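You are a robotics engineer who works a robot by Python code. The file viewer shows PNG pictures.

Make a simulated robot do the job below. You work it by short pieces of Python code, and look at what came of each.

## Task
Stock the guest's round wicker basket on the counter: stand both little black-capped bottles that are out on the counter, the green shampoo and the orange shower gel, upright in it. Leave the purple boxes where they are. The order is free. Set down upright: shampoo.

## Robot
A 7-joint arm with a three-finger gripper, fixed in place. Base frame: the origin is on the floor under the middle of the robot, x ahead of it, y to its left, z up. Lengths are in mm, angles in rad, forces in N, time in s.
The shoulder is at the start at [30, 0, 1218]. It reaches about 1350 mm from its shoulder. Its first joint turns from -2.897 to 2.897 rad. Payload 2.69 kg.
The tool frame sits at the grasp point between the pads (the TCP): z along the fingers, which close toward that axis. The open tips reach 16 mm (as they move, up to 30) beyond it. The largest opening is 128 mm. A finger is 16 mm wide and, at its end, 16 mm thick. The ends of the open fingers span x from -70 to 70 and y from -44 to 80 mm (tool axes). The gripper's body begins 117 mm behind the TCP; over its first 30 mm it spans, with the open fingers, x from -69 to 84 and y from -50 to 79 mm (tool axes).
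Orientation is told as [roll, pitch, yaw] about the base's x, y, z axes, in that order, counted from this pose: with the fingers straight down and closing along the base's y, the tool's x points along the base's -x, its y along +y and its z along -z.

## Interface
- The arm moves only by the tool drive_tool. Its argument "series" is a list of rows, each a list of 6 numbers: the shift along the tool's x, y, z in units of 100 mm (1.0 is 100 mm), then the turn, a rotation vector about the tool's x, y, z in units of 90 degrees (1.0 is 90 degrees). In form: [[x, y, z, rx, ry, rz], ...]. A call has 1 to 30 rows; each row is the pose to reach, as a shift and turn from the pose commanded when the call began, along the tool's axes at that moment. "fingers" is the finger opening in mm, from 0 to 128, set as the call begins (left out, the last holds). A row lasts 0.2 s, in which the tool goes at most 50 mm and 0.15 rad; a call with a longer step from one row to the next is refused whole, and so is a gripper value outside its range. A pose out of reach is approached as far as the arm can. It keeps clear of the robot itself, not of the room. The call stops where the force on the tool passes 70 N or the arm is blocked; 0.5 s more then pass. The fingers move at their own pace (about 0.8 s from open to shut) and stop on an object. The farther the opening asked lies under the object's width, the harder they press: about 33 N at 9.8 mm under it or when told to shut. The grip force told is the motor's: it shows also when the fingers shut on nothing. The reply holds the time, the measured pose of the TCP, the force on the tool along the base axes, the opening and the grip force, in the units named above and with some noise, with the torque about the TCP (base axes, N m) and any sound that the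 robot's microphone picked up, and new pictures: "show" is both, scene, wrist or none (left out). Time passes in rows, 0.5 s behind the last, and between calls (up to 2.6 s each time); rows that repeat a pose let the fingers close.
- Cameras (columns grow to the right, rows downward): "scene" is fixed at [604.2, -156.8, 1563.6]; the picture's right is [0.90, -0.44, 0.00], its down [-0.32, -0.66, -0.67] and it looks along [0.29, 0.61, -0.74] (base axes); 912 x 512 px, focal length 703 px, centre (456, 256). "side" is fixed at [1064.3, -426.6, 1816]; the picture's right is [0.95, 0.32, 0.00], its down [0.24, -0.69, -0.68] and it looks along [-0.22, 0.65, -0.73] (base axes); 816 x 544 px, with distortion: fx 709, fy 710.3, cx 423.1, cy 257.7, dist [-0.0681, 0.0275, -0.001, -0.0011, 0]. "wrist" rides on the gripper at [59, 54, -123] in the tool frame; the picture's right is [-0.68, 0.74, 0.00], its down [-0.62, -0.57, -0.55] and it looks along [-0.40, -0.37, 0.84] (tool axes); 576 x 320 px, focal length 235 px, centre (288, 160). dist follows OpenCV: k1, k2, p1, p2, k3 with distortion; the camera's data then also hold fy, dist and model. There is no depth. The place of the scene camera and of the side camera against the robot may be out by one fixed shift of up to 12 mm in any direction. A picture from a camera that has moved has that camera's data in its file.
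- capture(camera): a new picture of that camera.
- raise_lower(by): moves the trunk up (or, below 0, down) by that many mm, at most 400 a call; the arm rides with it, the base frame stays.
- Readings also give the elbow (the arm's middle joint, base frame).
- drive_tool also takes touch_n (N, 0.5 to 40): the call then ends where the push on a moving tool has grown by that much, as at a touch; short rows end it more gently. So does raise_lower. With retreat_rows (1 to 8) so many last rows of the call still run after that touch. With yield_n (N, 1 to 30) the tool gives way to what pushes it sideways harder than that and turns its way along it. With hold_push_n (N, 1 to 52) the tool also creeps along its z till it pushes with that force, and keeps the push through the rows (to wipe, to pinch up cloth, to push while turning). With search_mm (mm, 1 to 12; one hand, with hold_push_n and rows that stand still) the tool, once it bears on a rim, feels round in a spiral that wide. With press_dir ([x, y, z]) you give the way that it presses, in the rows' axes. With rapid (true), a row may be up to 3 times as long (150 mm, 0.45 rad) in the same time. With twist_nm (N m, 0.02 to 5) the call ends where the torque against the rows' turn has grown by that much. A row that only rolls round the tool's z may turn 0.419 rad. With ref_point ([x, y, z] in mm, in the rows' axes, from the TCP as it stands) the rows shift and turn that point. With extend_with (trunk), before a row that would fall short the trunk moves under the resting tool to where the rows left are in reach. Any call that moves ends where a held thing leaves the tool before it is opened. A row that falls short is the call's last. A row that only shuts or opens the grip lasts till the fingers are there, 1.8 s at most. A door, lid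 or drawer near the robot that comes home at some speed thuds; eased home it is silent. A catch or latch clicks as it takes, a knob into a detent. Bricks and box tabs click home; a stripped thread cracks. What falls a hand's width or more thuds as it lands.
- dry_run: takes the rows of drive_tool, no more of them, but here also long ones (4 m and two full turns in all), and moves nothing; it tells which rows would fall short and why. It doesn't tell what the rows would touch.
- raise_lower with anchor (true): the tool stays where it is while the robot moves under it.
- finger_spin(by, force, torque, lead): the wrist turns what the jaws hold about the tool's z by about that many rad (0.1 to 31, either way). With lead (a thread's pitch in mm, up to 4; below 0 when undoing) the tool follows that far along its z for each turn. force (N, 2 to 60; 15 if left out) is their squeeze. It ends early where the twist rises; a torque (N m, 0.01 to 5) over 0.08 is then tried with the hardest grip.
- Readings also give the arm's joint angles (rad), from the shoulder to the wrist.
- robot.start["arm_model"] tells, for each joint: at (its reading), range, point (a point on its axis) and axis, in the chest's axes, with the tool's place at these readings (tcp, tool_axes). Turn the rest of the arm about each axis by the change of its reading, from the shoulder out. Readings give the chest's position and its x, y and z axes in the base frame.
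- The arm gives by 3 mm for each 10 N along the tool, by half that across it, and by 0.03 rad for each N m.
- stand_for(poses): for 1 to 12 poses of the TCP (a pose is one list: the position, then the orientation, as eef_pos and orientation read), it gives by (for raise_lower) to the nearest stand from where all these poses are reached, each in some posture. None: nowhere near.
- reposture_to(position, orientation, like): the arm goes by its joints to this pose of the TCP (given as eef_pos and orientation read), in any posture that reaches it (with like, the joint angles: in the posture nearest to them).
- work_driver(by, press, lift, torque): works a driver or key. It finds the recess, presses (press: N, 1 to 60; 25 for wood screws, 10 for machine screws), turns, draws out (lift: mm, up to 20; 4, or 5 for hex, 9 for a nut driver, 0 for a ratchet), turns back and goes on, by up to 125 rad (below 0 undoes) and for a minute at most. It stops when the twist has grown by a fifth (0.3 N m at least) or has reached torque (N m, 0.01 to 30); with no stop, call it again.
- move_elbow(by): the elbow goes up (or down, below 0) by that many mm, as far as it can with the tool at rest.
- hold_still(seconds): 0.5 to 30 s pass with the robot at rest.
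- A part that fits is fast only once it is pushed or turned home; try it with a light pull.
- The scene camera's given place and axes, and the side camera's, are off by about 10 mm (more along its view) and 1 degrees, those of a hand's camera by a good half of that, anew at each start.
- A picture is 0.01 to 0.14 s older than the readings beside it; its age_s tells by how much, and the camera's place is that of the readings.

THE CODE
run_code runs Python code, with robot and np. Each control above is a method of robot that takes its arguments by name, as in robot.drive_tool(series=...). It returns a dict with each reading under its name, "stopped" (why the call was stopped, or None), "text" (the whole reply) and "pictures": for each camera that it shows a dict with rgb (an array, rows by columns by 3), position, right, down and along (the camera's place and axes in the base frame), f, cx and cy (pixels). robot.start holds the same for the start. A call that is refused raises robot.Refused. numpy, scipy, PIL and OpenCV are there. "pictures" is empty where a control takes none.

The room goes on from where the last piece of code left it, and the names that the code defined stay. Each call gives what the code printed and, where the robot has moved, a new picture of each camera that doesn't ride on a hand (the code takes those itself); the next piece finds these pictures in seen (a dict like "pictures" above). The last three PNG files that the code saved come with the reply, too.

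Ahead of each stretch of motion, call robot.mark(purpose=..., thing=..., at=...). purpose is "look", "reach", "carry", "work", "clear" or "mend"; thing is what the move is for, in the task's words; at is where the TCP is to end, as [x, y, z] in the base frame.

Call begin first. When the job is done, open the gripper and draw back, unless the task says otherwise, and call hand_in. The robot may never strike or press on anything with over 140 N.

Request:
begin()

```text
The code runs in /workdir/runs/start0.
time: 0.0
eef_pos: [587.3, 377.4, 1190.5]
orientation: [-0.001, 0.0, 0.0]
wrist_force: [-0.1, 0.1, -0.7]
wrist_torque: [-0.02, 0.01, -0.03]
gripper_width: 128.2
grasp_force: 0.0
joint angles: [-0.595, 0.155, 0.368, 1.614, 0.0, 1.004, 0.595]
elbow: [213.3, 123.9, 1708.4]
trunk travel left (down, up): [-165.0, 185.0]
chest position: [-0.8, 0.1, 1217.9]
chest axes: [[1.0, 0.0004, -0.0001], [-0.0004, 1.0, -0.0001], [0.0001, 0.0001, 1.0]]
at 0 s; pictures: scene, side
```

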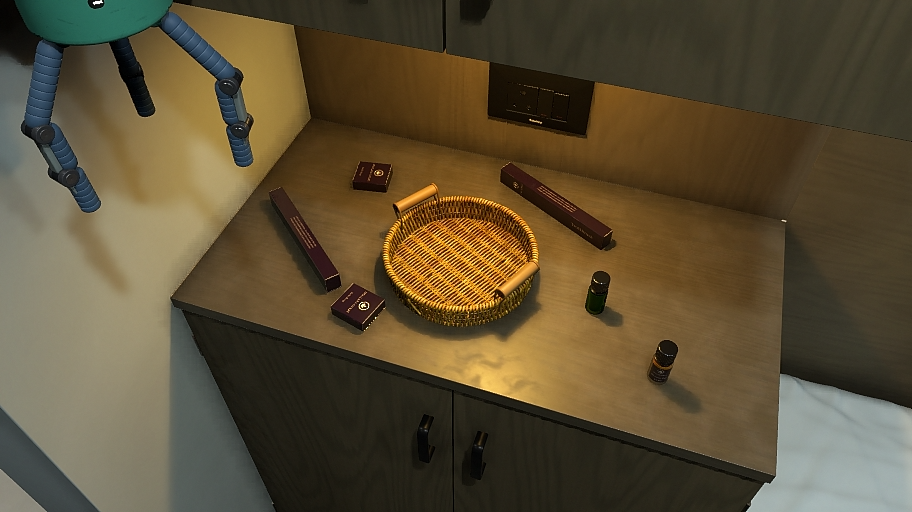

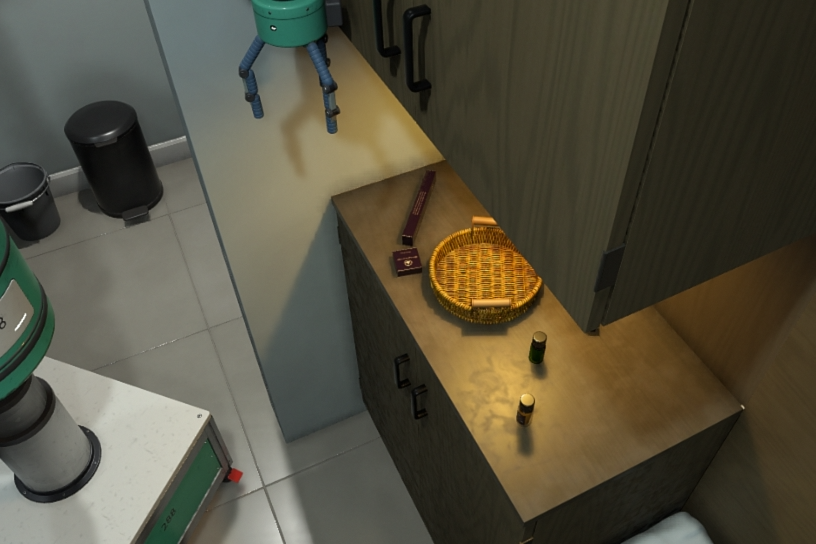

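```python
from PIL import Image
import cv2, json
s=robot.start
print(s.keys())
for k,v in s.items():
    if k not in('pictures','text'): print(k,v)
for c,p in s['pictures'].items():
    print(c,{k:v for k,v in p.items() if k!='rgb'})
w=robot.capture(camera='wrist')
print(w.keys())
p=w['pictures']['wrist']; print({k:v for k,v in p.items() if k!='rgb'})
W0=p
def save(rgb,name,box=None,sc=1):
    im=Image.fromarray(np.asarray(rgb).astype('uint8'))
    if box: im=im.crop(box)
    im=im.resize((int(im.width*sc),int(im.height*sc)),Image.BICUBIC); im.save(name)
save(p['rgb'],'w.png',None,2)
save(s['pictures']['scene']['rgb'],'a.png',None,2)
save(s['pictures']['side']['rgb'],'b.png',None,2)
```

```text
dict_keys(['stopped', 'text', 'time', 'eef_pos', 'orientation', 'wrist_force', 'wrist_torque', 'gripper_width', 'grasp_force', 'joint angles', 'elbow', 'trunk travel left (down, up)', 'chest position', 'chest axes', 'pictures', 'arm_model'])
stopped None
time 0.0
eef_pos [587.3, 377.4, 1190.5]
orientation [-0.001, 0.0, 0.0]
wrist_force [-0.1, 0.1, -0.7]
wrist_torque [-0.02, 0.01, -0.03]
gripper_width 128.2
grasp_force 0.0
joint angles [-0.595, 0.155, 0.368, 1.614, 0.0, 1.004, 0.595]
elbow [213.3, 123.9, 1708.4]
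trunk travel left (down, up) [-165.0, 185.0]
chest position [-0.8, 0.1, 1217.9]
chest axes [[1.0, 0.0004, -0.0001], [-0.0004, 1.0, -0.0001], [0.0001, 0.0001, 1.0]]
arm_model {'at': [-0.59533, 0.15568, 0.36792, 1.61478, 0.0, 1.00322, 0.59498], 'range': [[-2.86234, 2.86234], [-1.46608, 2.05949], [-0.45379, 1.65806], [0.03491, 2.56563], [-2.86234, 2.86234], [-2.00713, 2.00713], [-3.00197, 3.00197]], 'point': [[29.9, -0.1, -177.7], [29.9, -0.1, 0.3], [65.3, 23.8, 272.5], [211.6, 122.9, 488.8], [345.3, 213.5, 439.2], [586.9, 377.1, 253.2], [586.9, 377.1, 183.2]], 'axis': [[0.0001, 0.0001, -1.0], [-0.5608, 0.828, 0.0], [-0.5608, 0.828, 0.0], [-0.5608, 0.828, 0.0], [0.6982, 0.4729, -0.5375], [-0.5608, 0.828, 0.0], [0.0001, 0.0, -1.0]], 'slides': [False, False, False, False, False, False, False], 'tcp': [586.9, 377.1, -26.8], 'tool_axes': [[-1.0, -0.0004, -0.0001], [-0.0004, 1.0, 0.0], [0.0001, 0.0, -1.0]]}
scene {'position': array([ 604.2, -156.8, 1563.6]), 'right': array([ 0.899, -0.438,  0.   ]), 'down': array([-0.3239, -0.6647, -0.6732]), 'along': array([ 0.2949,  0.6052, -0.7394]), 'f': 703.4, 'cx': 456.0, 'cy': 256.0, 'age_s': 0.043}
wrist {'position': array([ 528.7,  431.6, 1314.6]), 'right': array([ 0.6751,  0.7377, -0.0008]), 'down': array([ 0.6172, -0.5642,  0.5484]), 'along': array([ 0.4042, -0.3708, -0.8362]), 'f': 234.9, 'cx': 288.0, 'cy': 160.0, 'age_s': 0.021}
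side {'position': array([1064.3, -426.6, 1816. ]), 'right': array([0.9463, 0.3232, 0.    ]), 'down': array([ 0.2356, -0.6897, -0.6847]), 'along': array([-0.2213,  0.6479, -0.7288]), 'f': 709.0, 'cx': 423.1, 'cy': 257.7, 'fy': 710.3, 'dist': array([-0.0681,  0.0275, -0.001 , -0.0011,  0.    ]), 'model': 'radial', 'age_s': 0.044}
dict_keys(['stopped', 'text', 'taken', 'pictures'])
{'position': array([ 528.7,  431.6, 1314.6]), 'right': array([ 0.6751,  0.7377, -0.0008]), 'down': array([ 0.6172, -0.5642,  0.5484]), 'along': array([ 0.4042, -0.3708, -0.8362]), 'f': 234.9, 'cx': 288.0, 'cy': 160.0, 'age_s': 0.021}
at 0 s; pictures: w.png, a.png, b.png
```

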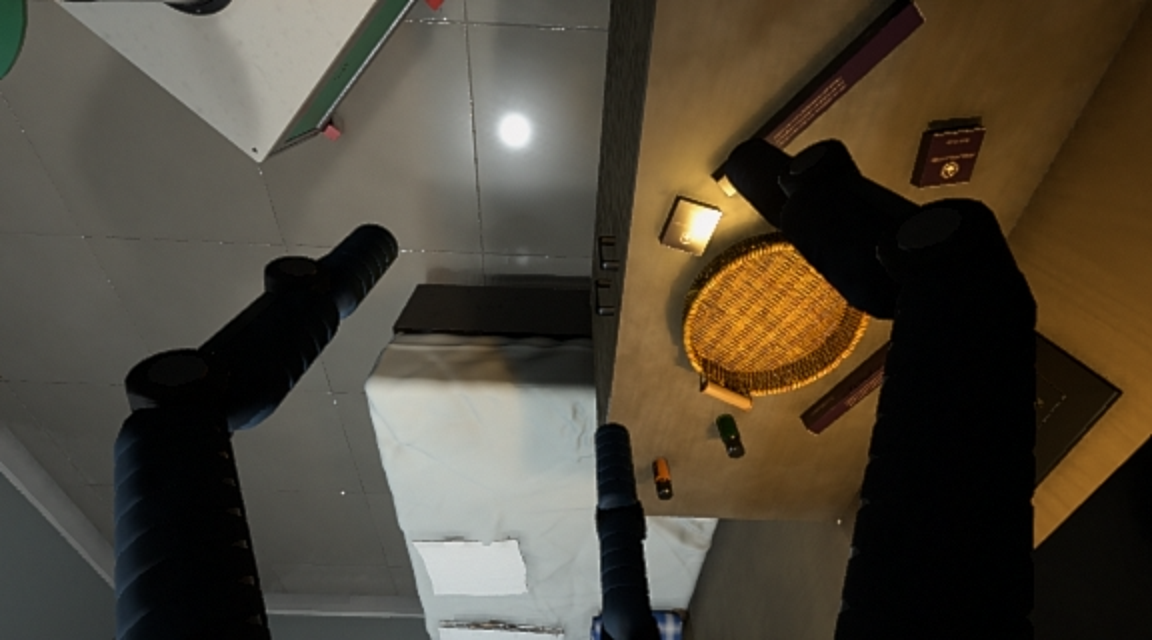

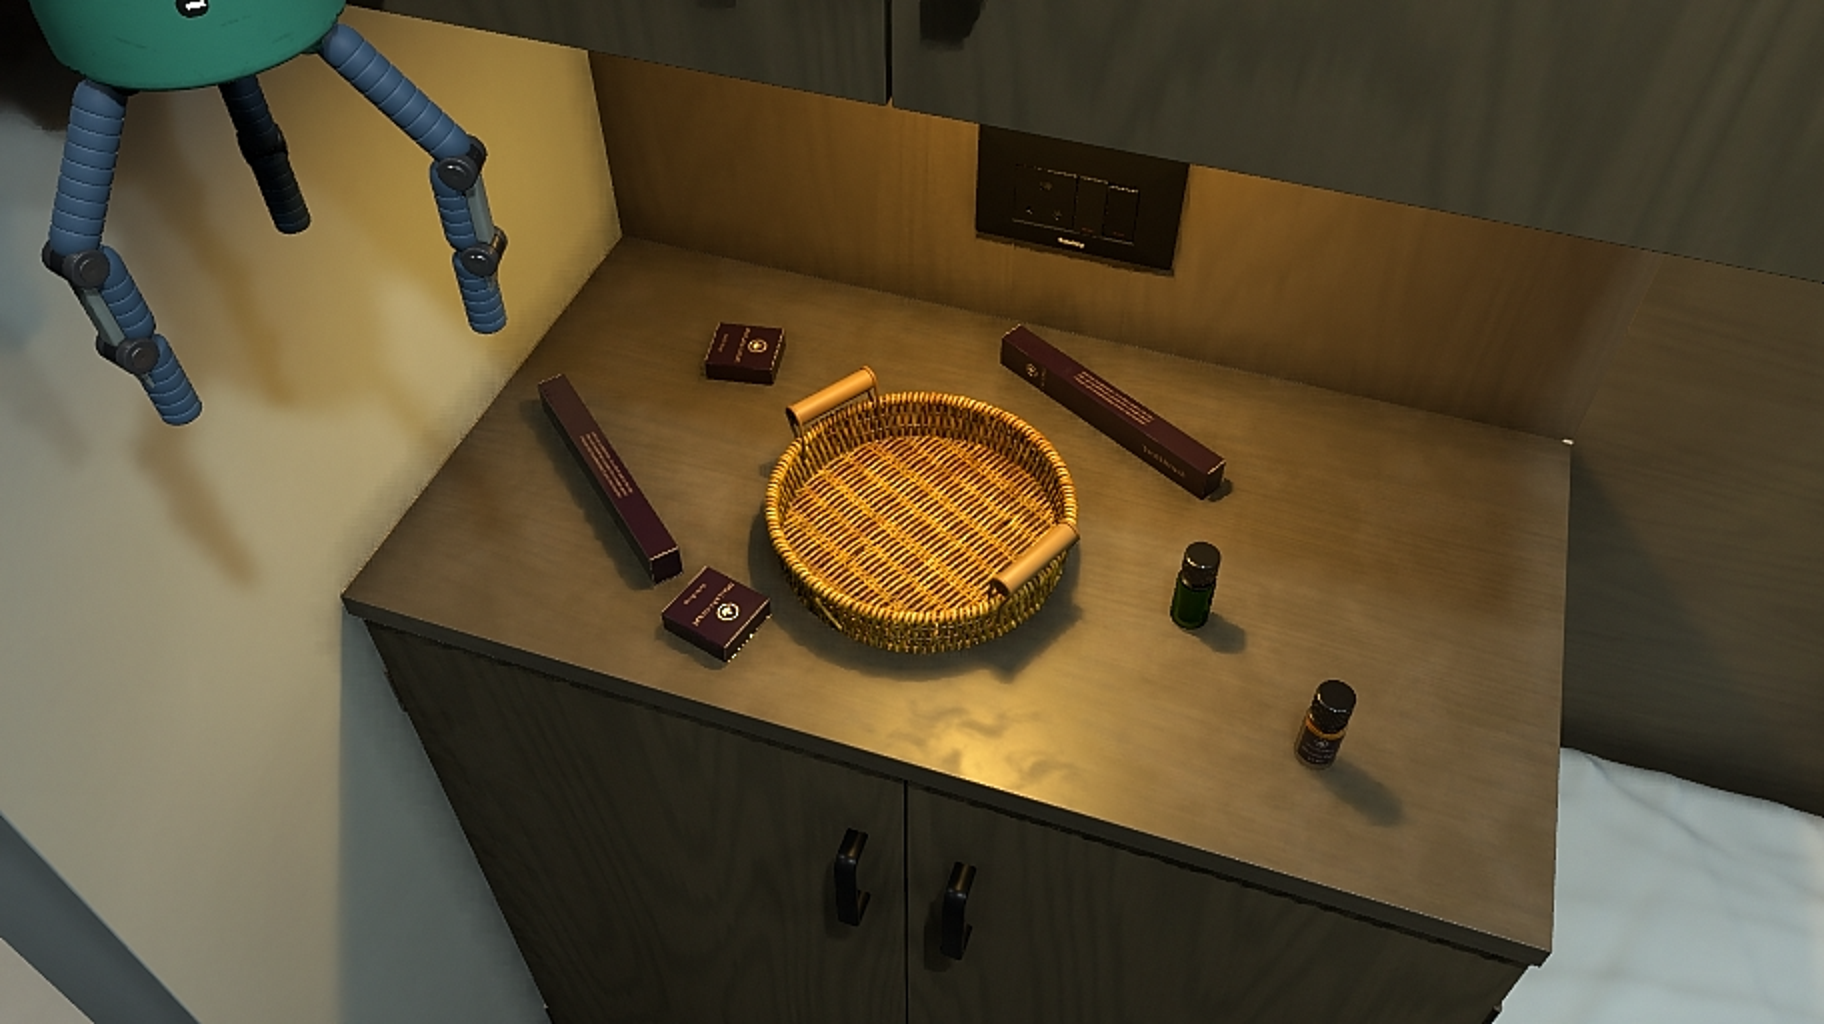

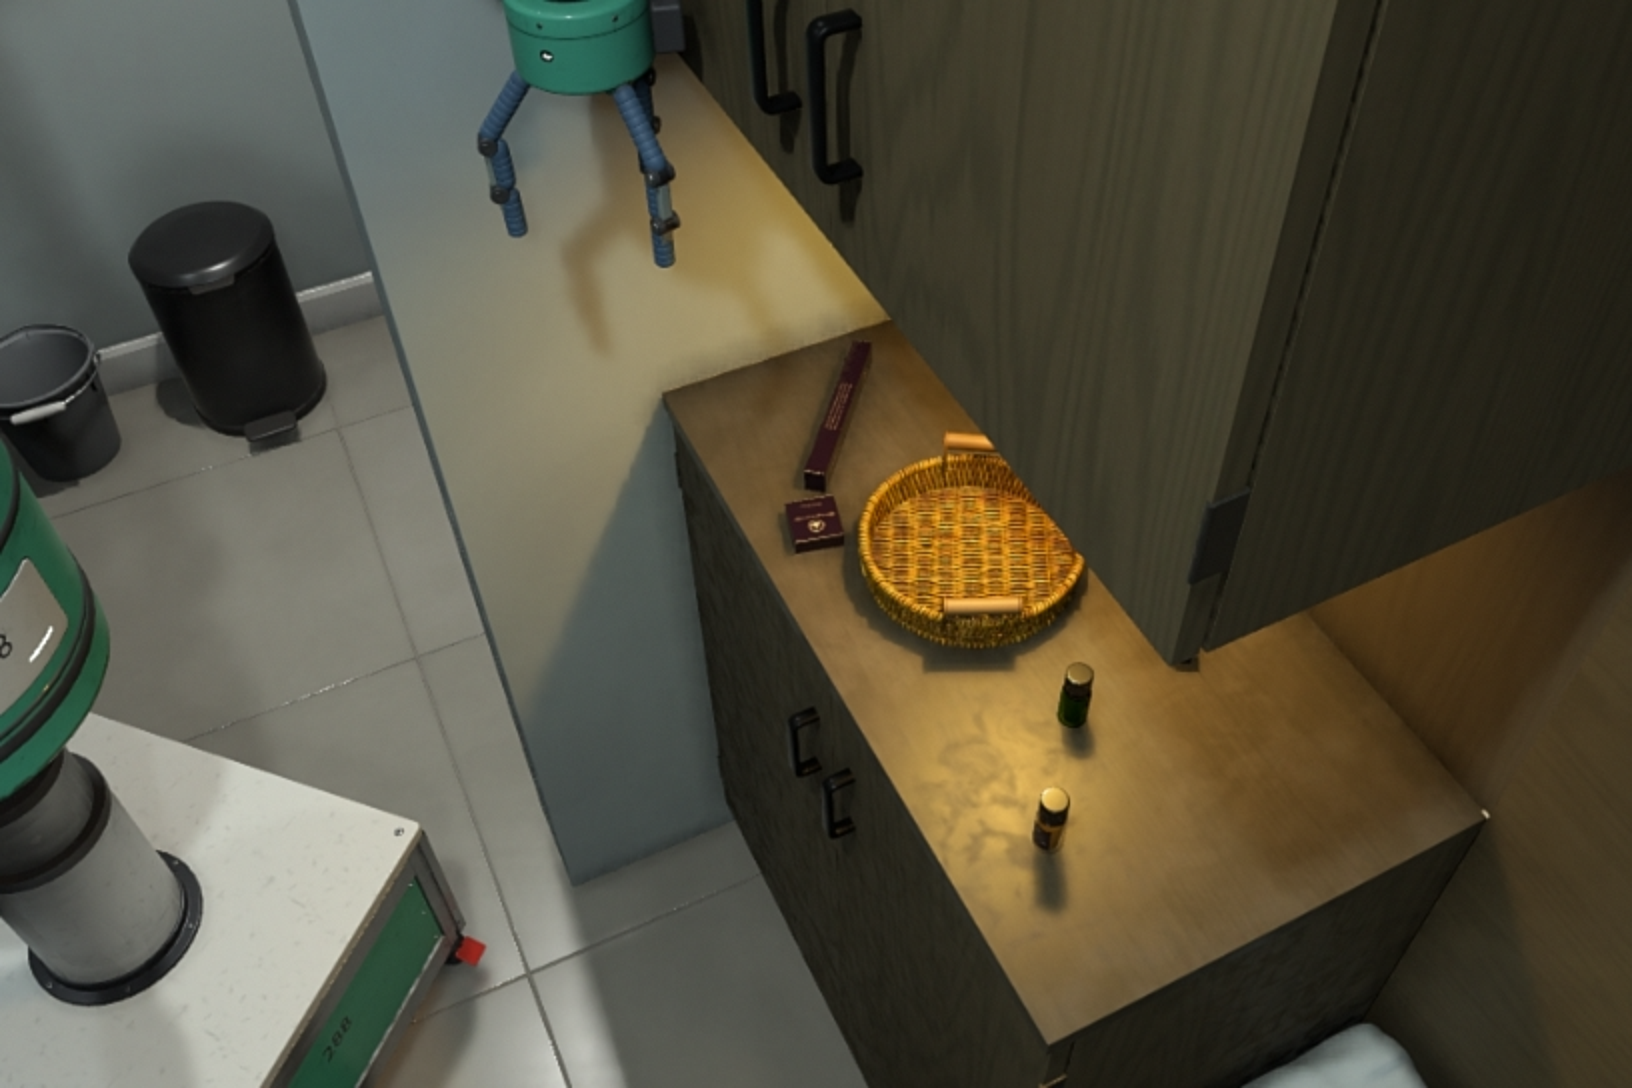

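```python
from scipy.spatial.transform import Rotation as Rot
from scipy.optimize import least_squares
SC=s['pictures']['scene']; SD=s['pictures']['side']
def ray(p,u,v):
    fx=p['f']; fy=p.get('fy',fx)
    if 'dist' in p:
        K=np.array([[fx,0,p['cx']],[0,fy,p['cy']],[0,0,1]])
        x,y=cv2.undistortPoints(np.array([[[u,v]]],float),K,np.array(p['dist']))[0,0]
    else: x,y=(u-p['cx'])/fx,(v-p['cy'])/fy
    d=x*np.array(p['right'])+y*np.array(p['down'])+np.array(p['along'])
    return np.array(p['position'],float),d/np.linalg.norm(d)
def proj(p,X):
    d=np.array(X,float)-p['position']
    z=d@p['along']; x=d@p['right']/z; y=d@p['down']/z
    if 'dist' in p:
        k1,k2,p1,p2,k3=p['dist']; r2=x*x+y*y; q=1+k1*r2+k2*r2*r2
        x,y=x*q+2*p1*x*y+p2*(r2+2*x*x), y*q+p1*(r2+2*y*y)+2*p2*x*y
    return np.array([p['cx']+p['f']*x,p['cy']+p.get('fy',p['f'])*y]).T
def tri(obs):
    A=np.zeros((3,3));b=np.zeros(3);R=[]
    for p,u,v in obs:
        o,d=ray(p,u,v);M=np.eye(3)-np.outer(d,d);A+=M;b+=M@o;R.append((o,M))
    X=np.linalg.solve(A,b)
    return X.round(1),[round(float(np.linalg.norm(M@(X-o))),1) for o,M in R]
def onz(p,u,v,z):
    o,d=ray(p,u,v); return o+d*(z-o[2])/d[2]
pts={'FL':[(SC,343,596),(SD,665,394)],'FR':[(SC,1549,953),(SD,1049,1043)],'BR':[(SC,1568,441),(SD,1485,815),(W0,839,521)],
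'gcap':[(SC,1202,555),(SD,1079,673),(W0,735,452)],'ocap':[(SC,1335,694),(SD,1054,799),(W0,665,494)],
'h1':[(SC,997,586),(SD,945,606),(W0,704,386)],'h2':[(SC,1075,533),(SD,1021,604),(W0,751,404)],
'f1':[(SC,181,410),(SD,516,230)],'f2':[(SC,486,322),(SD,664,260)],'logo':[(SC,727,611),(SD,817,525),(W0,686,236)]}
for k,o in pts.items():
    o=[(p,u/2,v/2) for p,u,v in o]
    print(k,tri(o[:2]),tri(o) if len(o)>2 else '')
save(SC['rgb'],'a.png',(560,250,720,410),7)
save(SD['rgb'],'b.png',(480,300,640,460),7)
save(W0['rgb'],'w.png',(290,90,450,270),6)
```

```text
FL (array([518.4, 572.2, 804.4]), [4.1, 4.1]) 
FR (array([1.0668e+03, 3.0000e-01, 8.3630e+02]), [5.5, 5.5]) 
BR (array([1357.3,  293.1,  838.4]), [2.8, 2.8]) (array([1348.4,  282.2,  848.2]), [3.4, 8.1, 7.7])
gcap (array([1019.1,  281.9,  896.3]), [3.8, 3.8]) (array([1013.7,  269.8,  908.6]), [3.6, 8.7, 6.6])
ocap (array([1026.9,  158.7,  899.2]), [3.7, 3.7]) (array([1022.7,  151.9,  907.3]), [2.5, 7.4, 5.4])
h1 (array([895.6, 322.1, 887.2]), [3.5, 3.5]) (array([891.9, 303.5, 908.3]), [6.3, 9.3, 5.6])
h2 (array([957.2, 334. , 897.3]), [5.5, 5.5]) (array([954.6, 325.4, 906. ]), [4.8, 7.7, 3.3])
f1 (array([ 515.5,  369. , 1153.5]), [1.6, 1.6]) 
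f2 (array([ 645.9,  365.1, 1157.3]), [2.1, 2.1]) 
logo (array([746.6, 414.3, 840.8]), [4.2, 4.2]) (array([747.2, 390. , 867.1]), [6.6, 10.0, 5.3])
at 0 s; pictures: a.png, b.png, w.png
```

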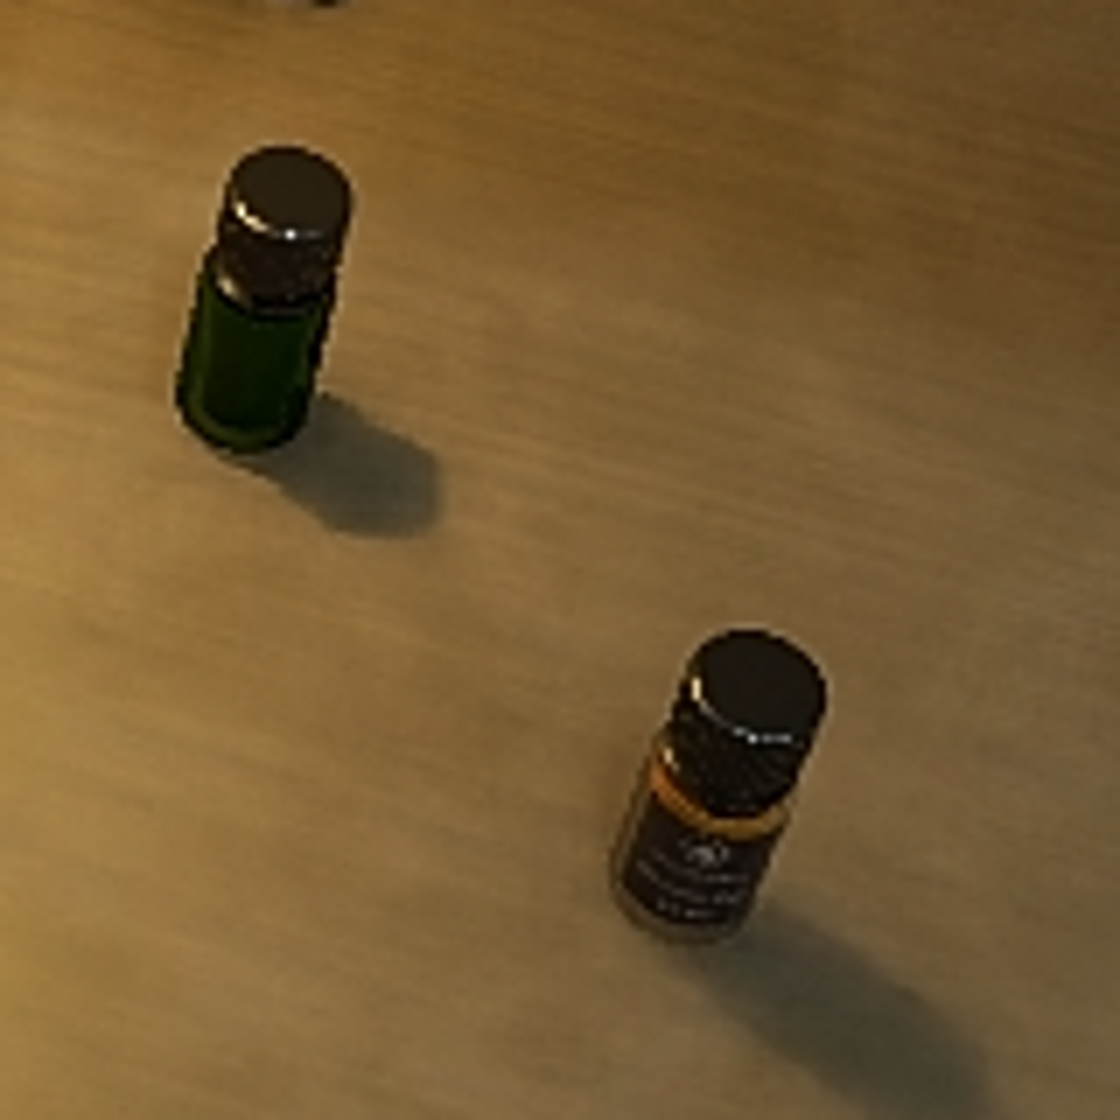

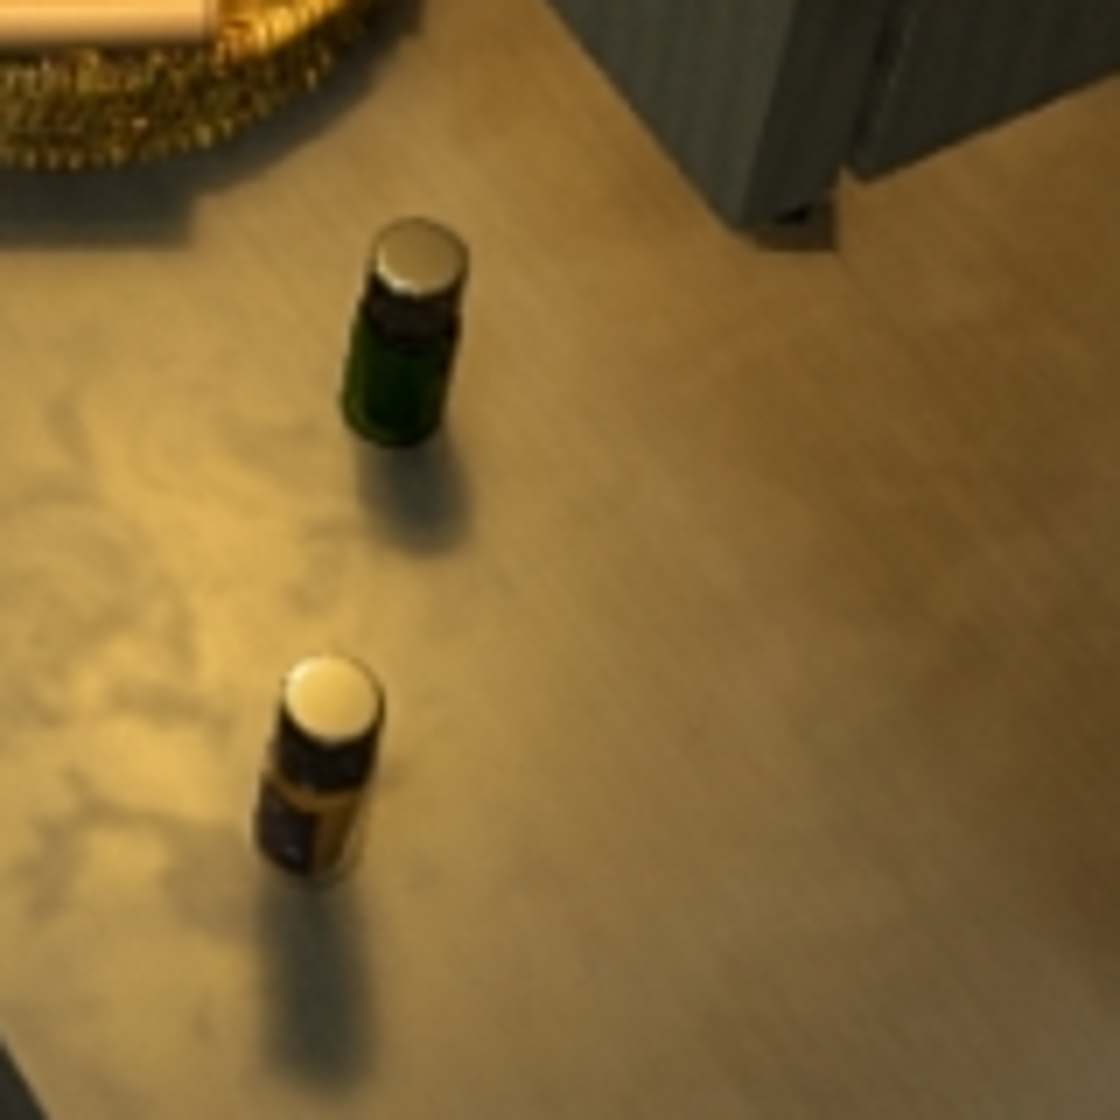

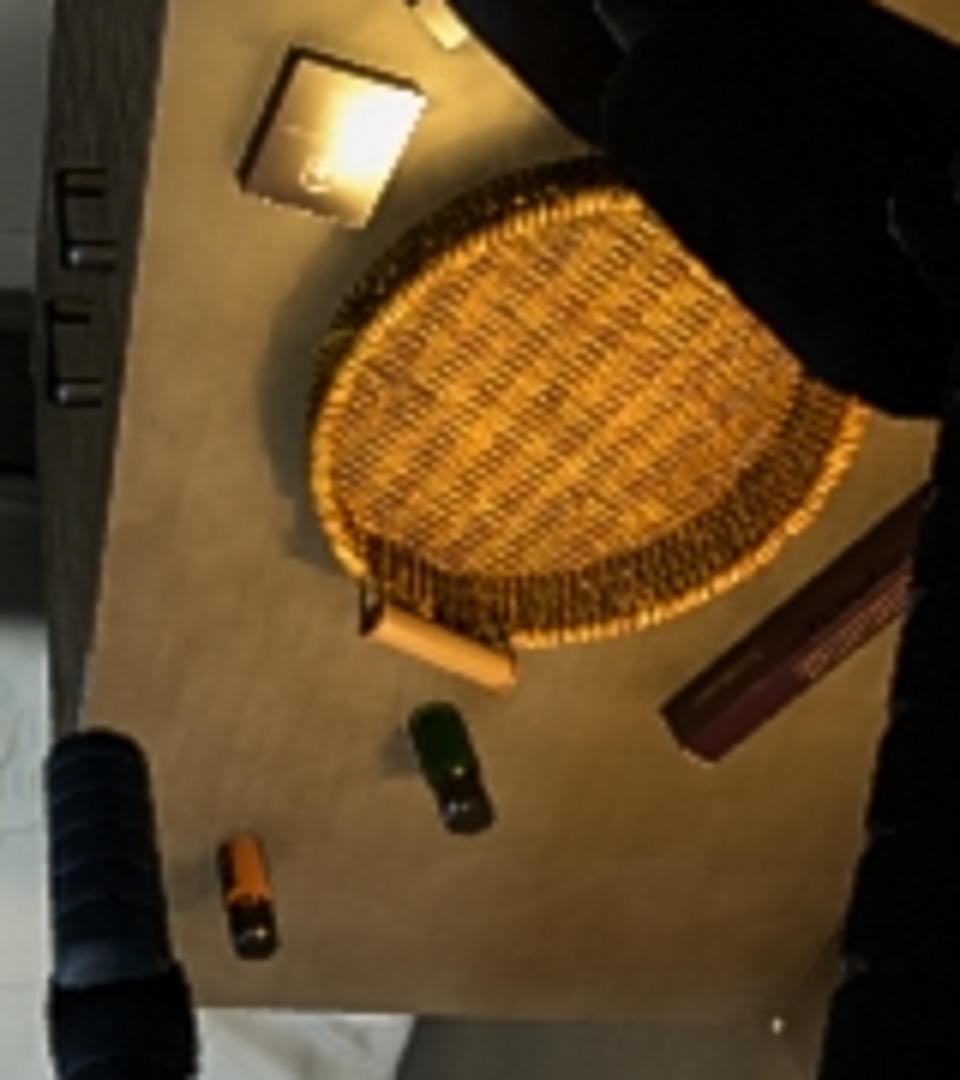

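```python
from PIL import ImageDraw
def crop(p,name,box,sc,gam=1.0,step=10):
    a=np.asarray(p['rgb']).astype(float)/255
    im=Image.fromarray((a**gam*255).astype('uint8')).crop(box)
    im=im.resize((im.width*sc,im.height*sc),Image.BICUBIC); d=ImageDraw.Draw(im)
    for x in range(-(-box[0]//step)*step,box[2],step):
        d.line([((x-box[0])*sc,0),((x-box[0])*sc,8)],fill='cyan'); d.text(((x-box[0])*sc+2,8),str(x),fill='cyan')
    for y in range(-(-box[1]//step)*step,box[3],step):
        d.line([(0,(y-box[1])*sc),(8,(y-box[1])*sc)],fill='cyan'); d.text((10,(y-box[1])*sc-4),str(y),fill='cyan')
    im.save(name)
crop(SC,'a.png',(0,60,440,350),4,0.7,20)
crop(SD,'b.png',(220,20,560,340),4,0.7,20)
crop(W0,'w.png',(150,0,530,290),4,0.6,20)
```

```text
at 0 s; pictures: a.png, b.png, w.png
```

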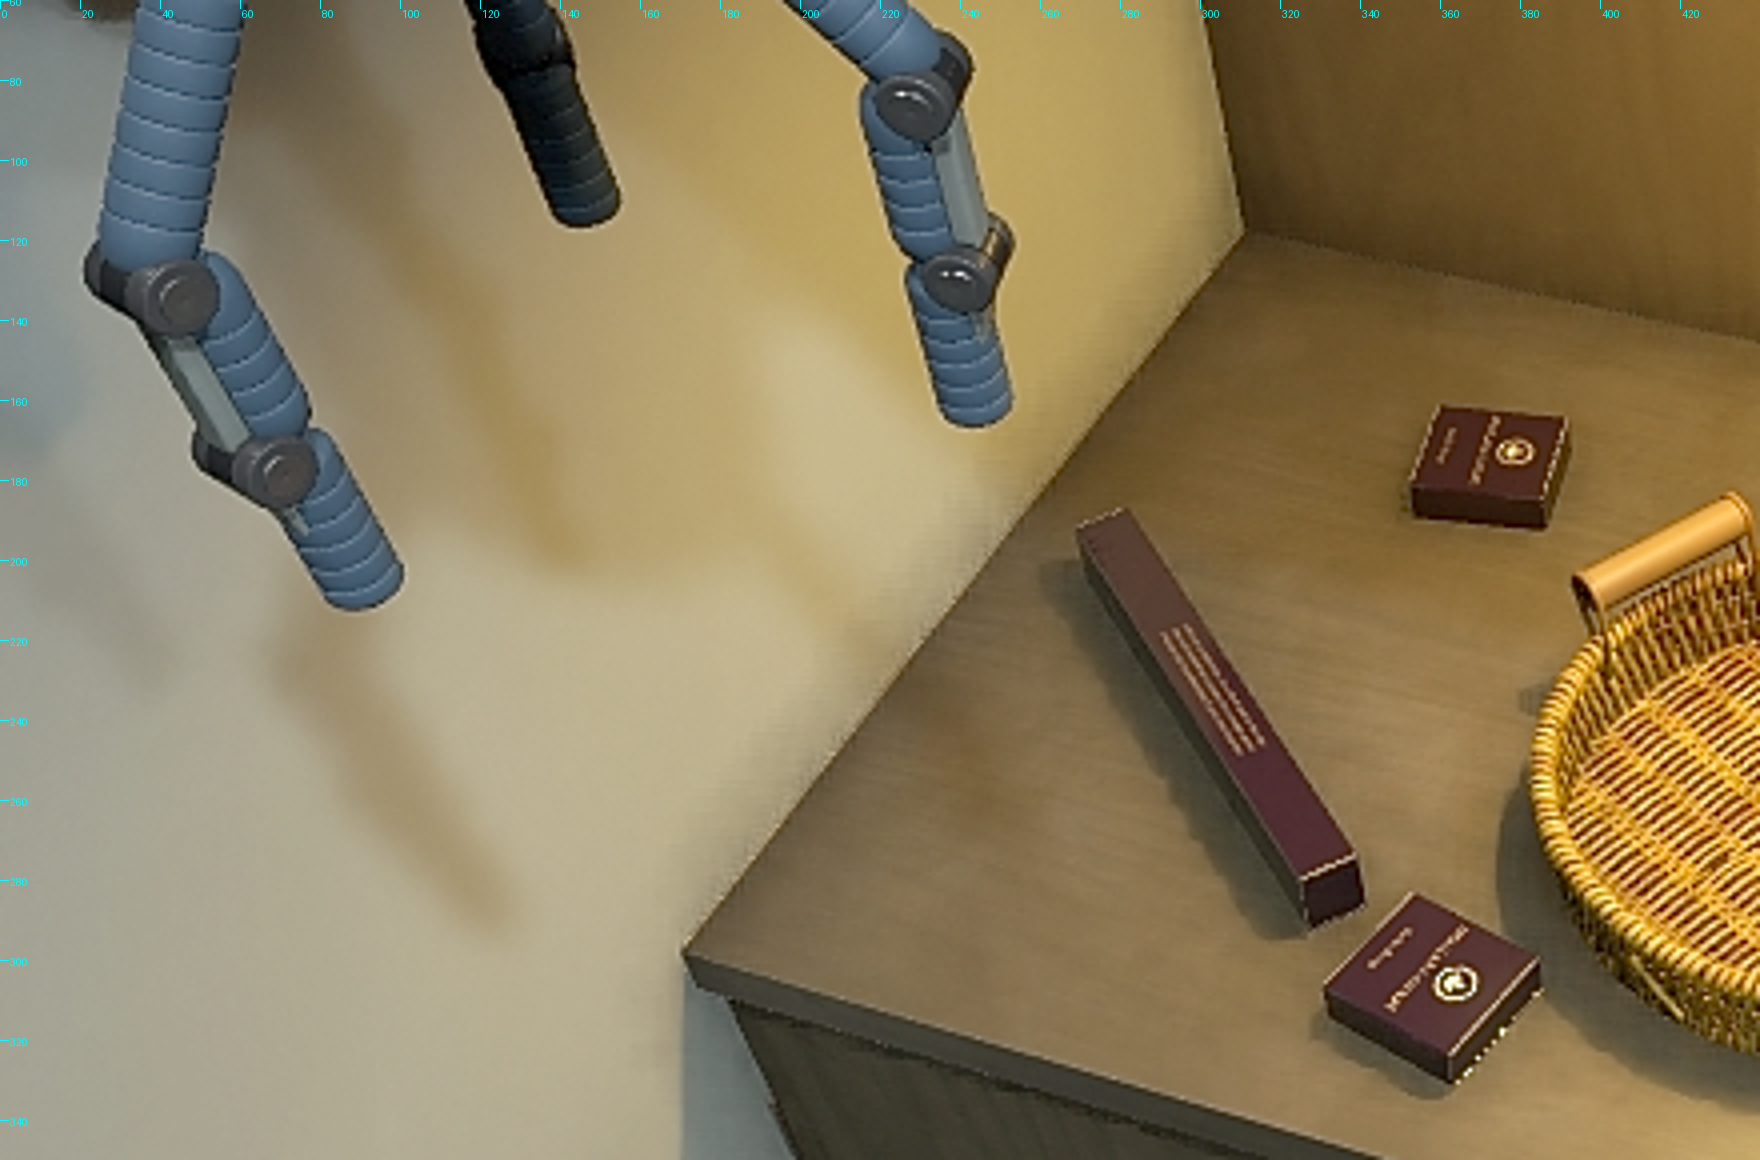

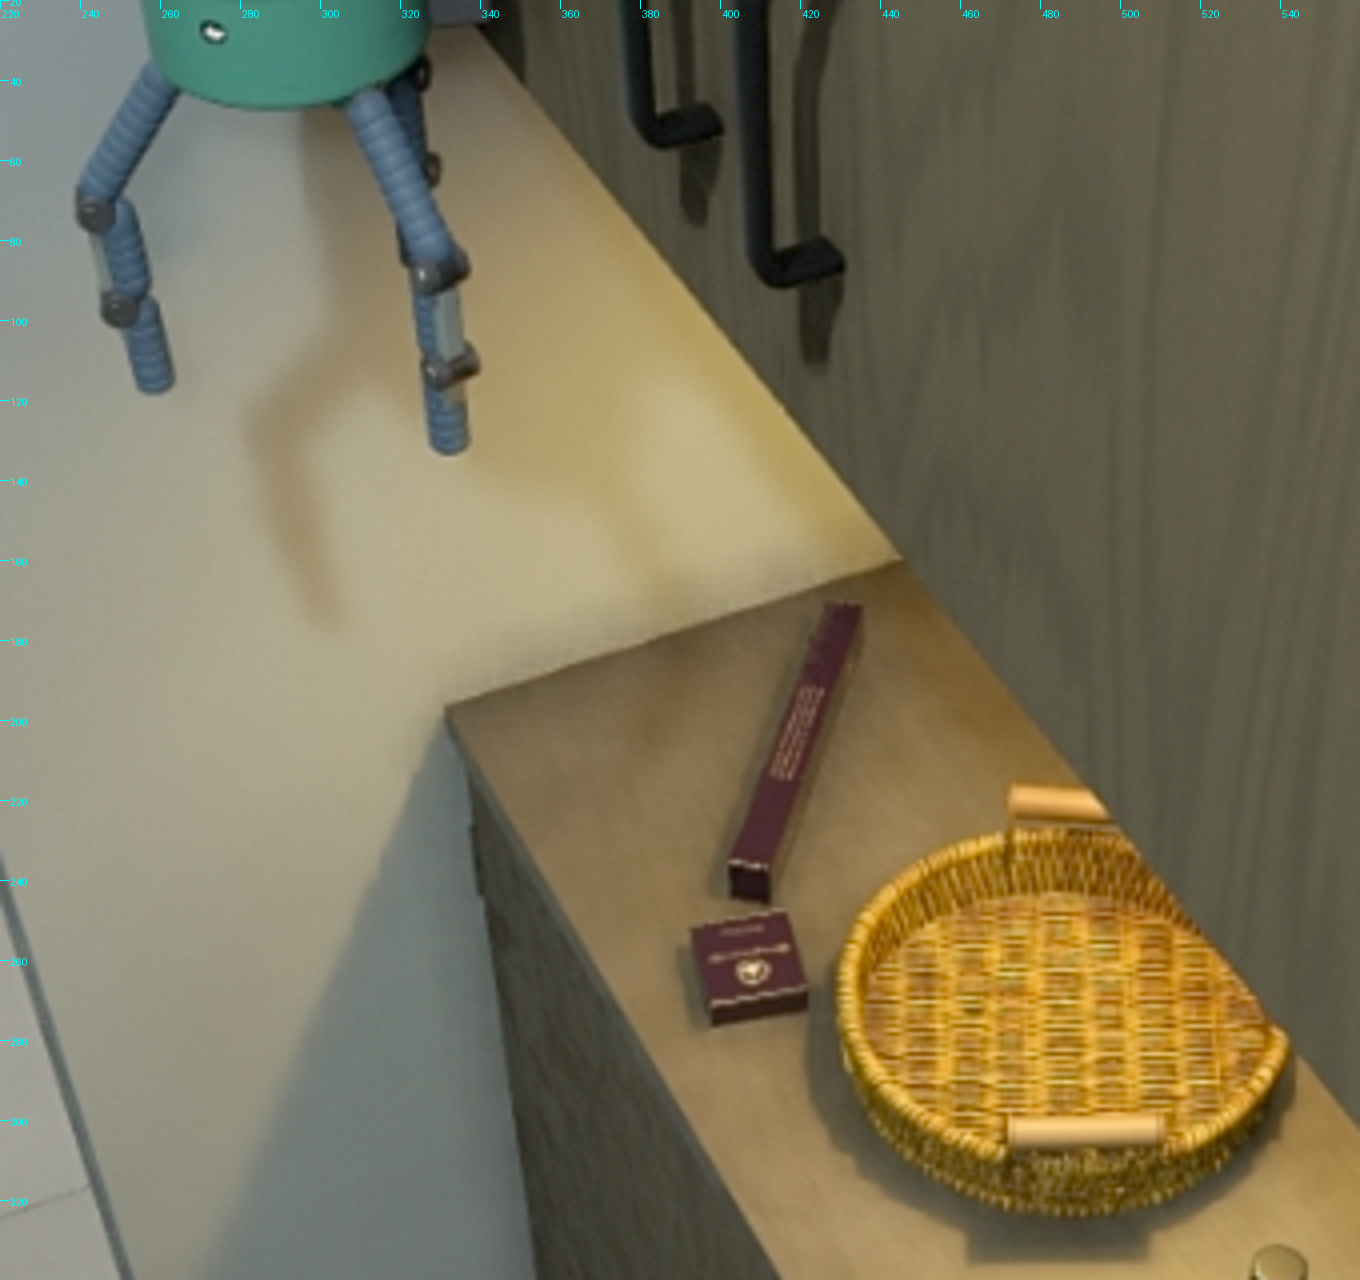

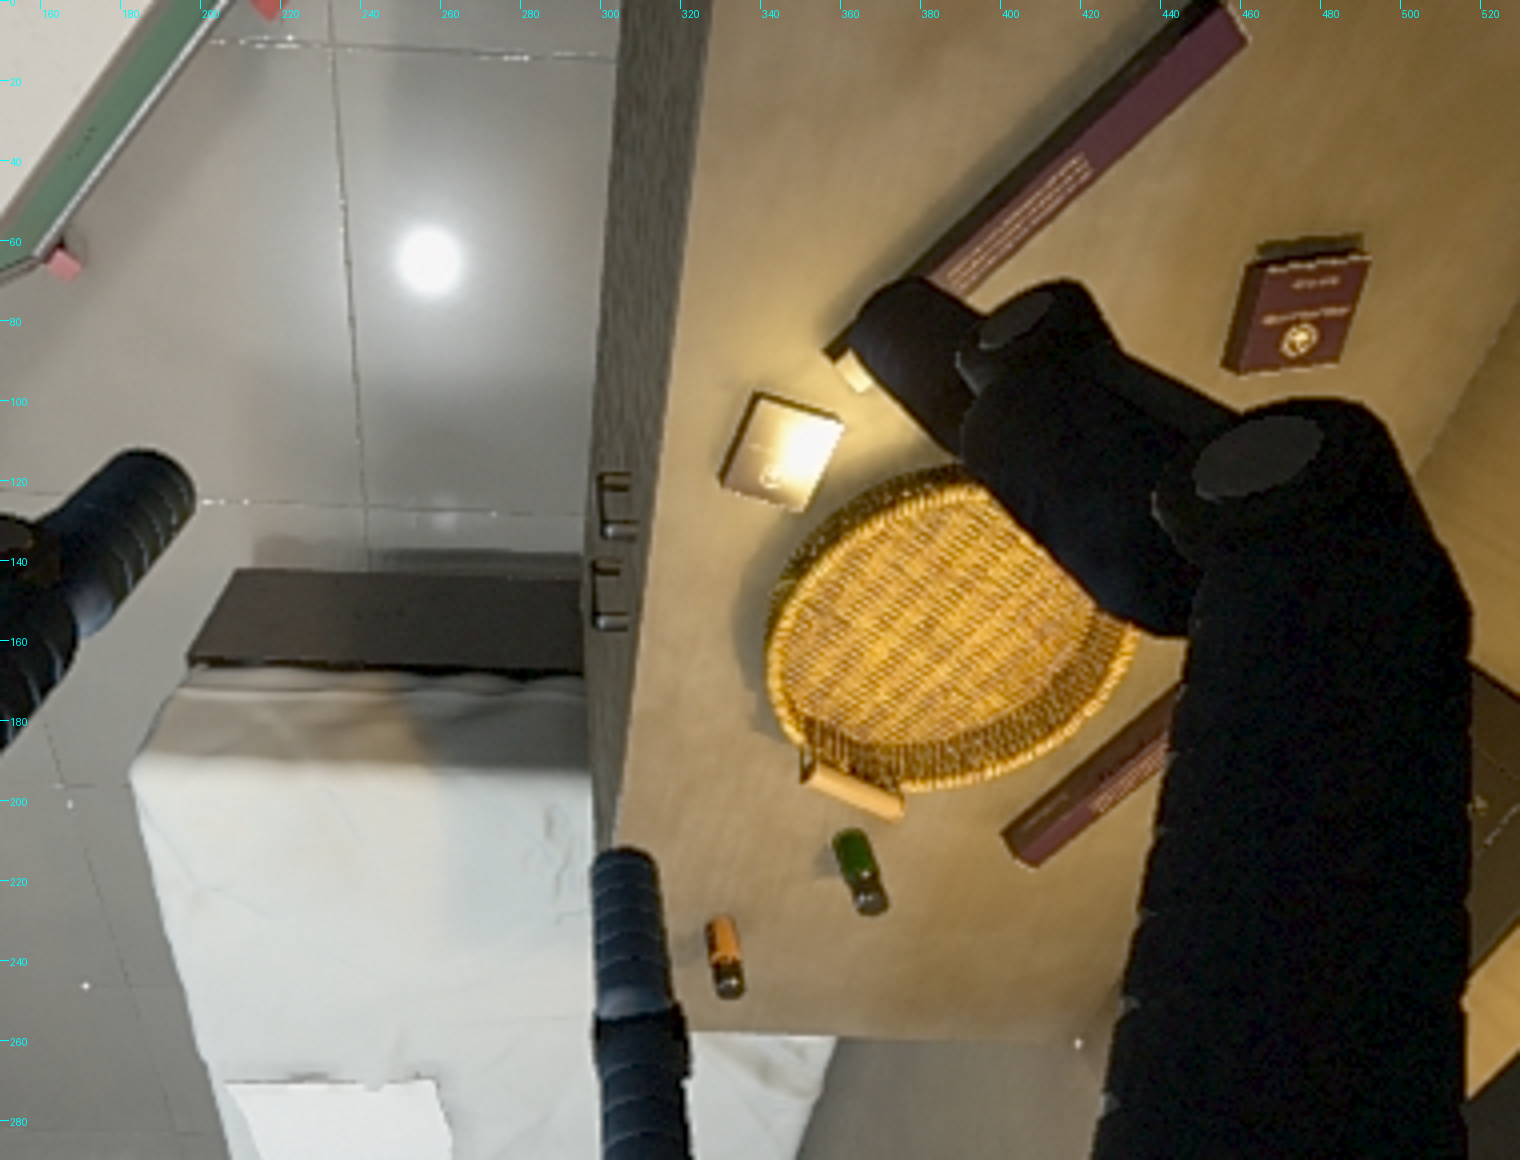

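```python
OBS={
'f1':dict(sc=(90.5,204.5),sd=(258.5,115),w0=(188.75,121.75)),
'f2':dict(sc=(244,159.75),sd=(332.25,130),w0=(305.75,217)),
'f3':dict(sc=(146.25,110),w0=(376,81)),
'FL':dict(sc=(170.75,297.75),sd=(331.5,197)),
'FR':dict(sc=(774.5,476.5),sd=(524.5,521.5)),
'BL':dict(sc=(311.25,117.75)),
'BR':dict(sc=(784,220.5),sd=(742.5,407.5),w0=(419.7,260.7)),
'l1':dict(sc=(269.25,192.25),sd=(427.25,170.5),w0=(456,.75)),
'l2':dict(sc=(281.75,187),sd=(435.5,171),w0=(462.5,10.25)),
'l3':dict(sc=(325.25,280),sd=(402.25,235.5),w0=(359,91)),
'l4':dict(sc=(338.75,273.75),sd=(412,236.5),w0=(365.5,98)),
'l5':dict(sc=(327.75,292),sd=(402.75,244.5),w0=(355.5,88)),
's1':dict(sc=(331,307.5),sd=(393,251.25),w0=(340.5,99.5)),
's2':dict(sc=(353.25,283.25),sd=(416.25,247.5),w0=(361,106)),
's3':dict(sc=(362.25,324),sd=(397.25,271.25),w0=(331,121.5)),
's4':dict(sc=(384.75,299.25),sd=(421.5,267),w0=(350.5,127.75)),
'logo':dict(sc=(363.75,305.75),sd=(408.25,262.75),w0=(343,119.25)),
'logo2':dict(sc=(378.5,173),w0=(474.5,85)),
'gcap':dict(sc=(601.4,277.3),sd=(540,336.6),w0=(368,225.3)),
'ocap':dict(sc=(668.1,347.9),sd=(527.6,399.6),w0=(332.5,246.7)),
'gb':dict(sc=(594.7,307.1),sd=(536.1,357.9),w0=(362.3,210.3)),
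'ob':dict(sc=(657.4,376.4),sd=(524,420.4),w0=(330,231.3)),
'h1':dict(sc=(498.5,293),sd=(472,303),w0=(352,193)),
'h2':dict(sc=(536.5,266.5),sd=(510.5,302),w0=(375.3,202)),
'screw':dict(sd=(199.5,416),w0=(127.5,75)),
'red':dict(sd=(235.5,475),w0=(165.8,65.5)),
}
def Rtool(o): return Rot.from_euler('xyz',o).as_matrix()@np.diag([-1.,1,-1])
CAM={'sc':(SC,0,np.eye(3)),'sd':(SD,1,np.eye(3)),'w0':(W0,2,Rtool(s['orientation']))}
t0=np.array(s['eef_pos'])
KNOWN={'f1':t0+[-62.4,-36,-14],'f2':t0+[62.4,-36,-14],'f3':t0+[0,72,-14]}
def corr(p,c,Rf=np.eye(3)):
    q=dict(p);R=Rot.from_rotvec(Rf@c[3:]).as_matrix()
    q['position']=p['position']+Rf@c[:3]
    for k in('right','down','along'): q[k]=R@p[k]
    return q
def bundle(verbose=True):
    names=list(OBS)
    X0=[]
    for n in names:
        o=[(CAM[c][0],*uv) for c,uv in OBS[n].items()]
        X0.append(KNOWN[n] if n in KNOWN else tri(o)[0] if len(o)>1 else onz(*o[0],850))
    def res(x):
        C=x[:18].reshape(3,6);P=dict(zip(names,x[19:].reshape(-1,3)));zc=x[18];r=[]
        cams={k:corr(p,C[i],Rf) for k,(p,i,Rf) in CAM.items()}
        for n in names:
            for c,uv in OBS[n].items():
                sg=2.5 if(n in KNOWN and c[0]=='w') else 1.0 if n in('gb','ob','h1','h2','red') or n in KNOWN else .6
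                r+=list((proj(cams[c],P[n])-uv)/sg)
        for i,(a,b) in enumerate([(9,.012),(9,.012),(3.5,.007)]): r+=list(C[i,:3]/a)+list(C[i,3:]/b)
        for n in KNOWN: r+=list((P[n]-KNOWN[n])/1.2)
        for n in('FL','FR','BL','l5','gb','ob'): r.append((P[n][2]-zc)/1.)
        r.append((P['BR'][2]-zc)/3)
        for g in(('l1','l2','l3','l4'),('s1','s2','s3','s4','logo'),('gcap','ocap')):
            for n in g[1:]: r.append((P[n][2]-P[g[0]][2])/.7)
        r+=list((P['gcap']-P['gb'])[:2]/.5)+list((P['ocap']-P['ob'])[:2]/.5)
        a=P['FR']-P['FL'];b=P['BL']-P['FL'];r.append(a@b/np.linalg.norm(a)/2)
        return np.array(r)
    sol=least_squares(res,np.r_[np.zeros(18),850,np.ravel(X0)],x_scale='jac',loss='soft_l1')
    C=sol.x[:18].reshape(3,6);P=dict(zip(names,sol.x[19:].reshape(-1,3)))
    sd=np.sqrt(np.diag(np.linalg.inv(sol.jac.T@sol.jac)))
    cams={k:corr(p,C[i],Rf) for k,(p,i,Rf) in CAM.items()}
    print('cost',sol.cost,'zc',sol.x[18],sd[18]);print(C.round(4))
    for i,n in enumerate(names):
        if verbose or n in('gcap','ocap'): print(n,P[n].round(1),sd[19+3*i:22+3*i].round(1),{c:(proj(cams[c],P[n])-uv).round(1).tolist() for c,uv in OBS[n].items()})
    return C,P,cams,sol.x[18]
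np.set_printoptions(suppress=True,linewidth=160)
C,P,cams,zc=bundle()
```

```text
cost 127.74228356454307 zc 850.3215746390548 3.7796179609080967
[[ 0.1457  7.8317  3.3926 -0.009  -0.0004 -0.0083]
 [ 2.4175  1.3363 10.2369 -0.0132  0.01    0.0014]
 [ 6.1168  1.066  -2.8926 -0.0024 -0.0062 -0.0006]]
f1 [ 525.4  341.7 1176.3] [1.  1.1 1. ] {'sc': [-0.2, -0.1], 'sd': [0.3, 0.5], 'w0': [-2.4, 0.3]}
f2 [ 649.3  341.5 1176.3] [1.  1.1 1. ] {'sc': [-0.0, -0.1], 'sd': [-0.3, 0.5], 'w0': [2.5, 2.6]}
f3 [ 587.5  448.5 1176.5] [0.9 1.3 1. ] {'sc': [-0.3, 0.3], 'w0': [4.9, -0.4]}
FL [529.4 522.9 850.3] [2.2 3.6 3.8] {'sc': [0.1, 0.1], 'sd': [-0.1, -0.2]}
FR [1059.1   -9.5  849.5] [4.8 4.  4. ] {'sc': [0.5, -0.3], 'sd': [-1.1, -0.1]}
BL [815.  806.6 850.3] [3.5 5.8 3.9] {'sc': [-0.1, -0.0]}
BR [1346.1  277.1  850.2] [7.  4.6 4.8] {'sc': [0.0, 0.4], 'sd': [0.3, -0.8], 'w0': [-0.5, -0.0]}
l1 [697.5 631.8 876.2] [2.3 3.8 3.4] {'sc': [0.1, 0.1], 'sd': [-0.8, -0.0], 'w0': [0.4, 0.2]}
l2 [716.5 634.5 876.4] [2.4 3.8 3.5] {'sc': [-0.1, 0.1], 'sd': [0.1, 0.5], 'w0': [0.2, -0.0]}
l3 [714.5 441.2 876.1] [2.  2.5 3.4] {'sc': [-0.1, -0.1], 'sd': [0.2, -0.2], 'w0': [-0.3, 0.1]}
l4 [733.6 443.3 876.4] [2.1 2.6 3.4] {'sc': [-0.0, -0.1], 'sd': [0.4, 0.2], 'w0': [-0.4, -0.2]}
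l5 [714.7 441.2 851. ] [2.1 2.8 3.7] {'sc': [0.2, 0.2], 'sd': [0.2, 0.1], 'w0': [-0.1, -0.7]}
s1 [708.2 405.1 866.4] [2.  2.4 3.2] {'sc': [0.0, -1.1], 'sd': [-0.3, 0.2], 'w0': [-0.4, 0.1]}
s2 [746.7 428.2 866.4] [2.2 2.5 3.2] {'sc': [0.0, -0.1], 'sd': [0.1, 0.0], 'w0': [-0.2, -0.1]}
s3 [733.3 362.6 866.1] [2.1 2.3 3.2] {'sc': [-0.1, -0.1], 'sd': [0.2, -0.3], 'w0': [-0.7, 0.2]}
s4 [772.7 385.5 866.5] [2.3 2.5 3.2] {'sc': [-0.1, 0.2], 'sd': [0.6, -0.1], 'w0': [-0.2, -0.0]}
logo [745.3 386.9 866.8] [2.2 2.5 3.3] {'sc': [0.2, 0.4], 'sd': [-0.0, 0.1], 'w0': [0.4, -0.8]}
logo2 [856.5 610.2 868.4] [3.3 4.  4.2] {'sc': [0.1, -0.1], 'w0': [-0.1, -0.1]}
gcap [1013.2  267.1  909.1] [3.9 3.1 3.4] {'sc': [-0.0, 0.3], 'sd': [0.0, 0.1], 'w0': [0.5, 0.9]}
ocap [1021.6  147.5  909.1] [4.  3.2 3.4] {'sc': [-0.1, 0.2], 'sd': [0.2, 0.3], 'w0': [0.3, 1.0]}
gb [1013.3  267.   850.5] [3.9 3.2 3.8] {'sc': [-0.4, -0.0], 'sd': [0.1, -0.1], 'w0': [0.1, -0.7]}
ob [1021.7  147.3  850.4] [4.1 3.3 3.8] {'sc': [-0.6, -0.1], 'sd': [0.1, -0.4], 'w0': [-0.5, -0.6]}
h1 [889.3 300.8 909. ] [3.1 3.  3.8] {'sc': [0.8, 0.3], 'sd': [-0.5, -0.8], 'w0': [0.4, -0.5]}
h2 [952.1 320.9 907. ] [3.7 3.3 4.1] {'sc': [-0.9, -0.8], 'sd': [0.5, 1.2], 'w0': [-1.2, 0.3]}
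screw [422.3  81.3 640. ] [3.7 3.9 6. ] {'sd': [-0.7, -0.1], 'w0': [41.8, 0.1]}
red [447.7  77.3 413.6] [ 5.   5.2 10.1] {'sd': [-0.8, -0.0], 'w0': [34.9, 0.2]}
at 0 s; pictures: none, as the robot has not moved
```

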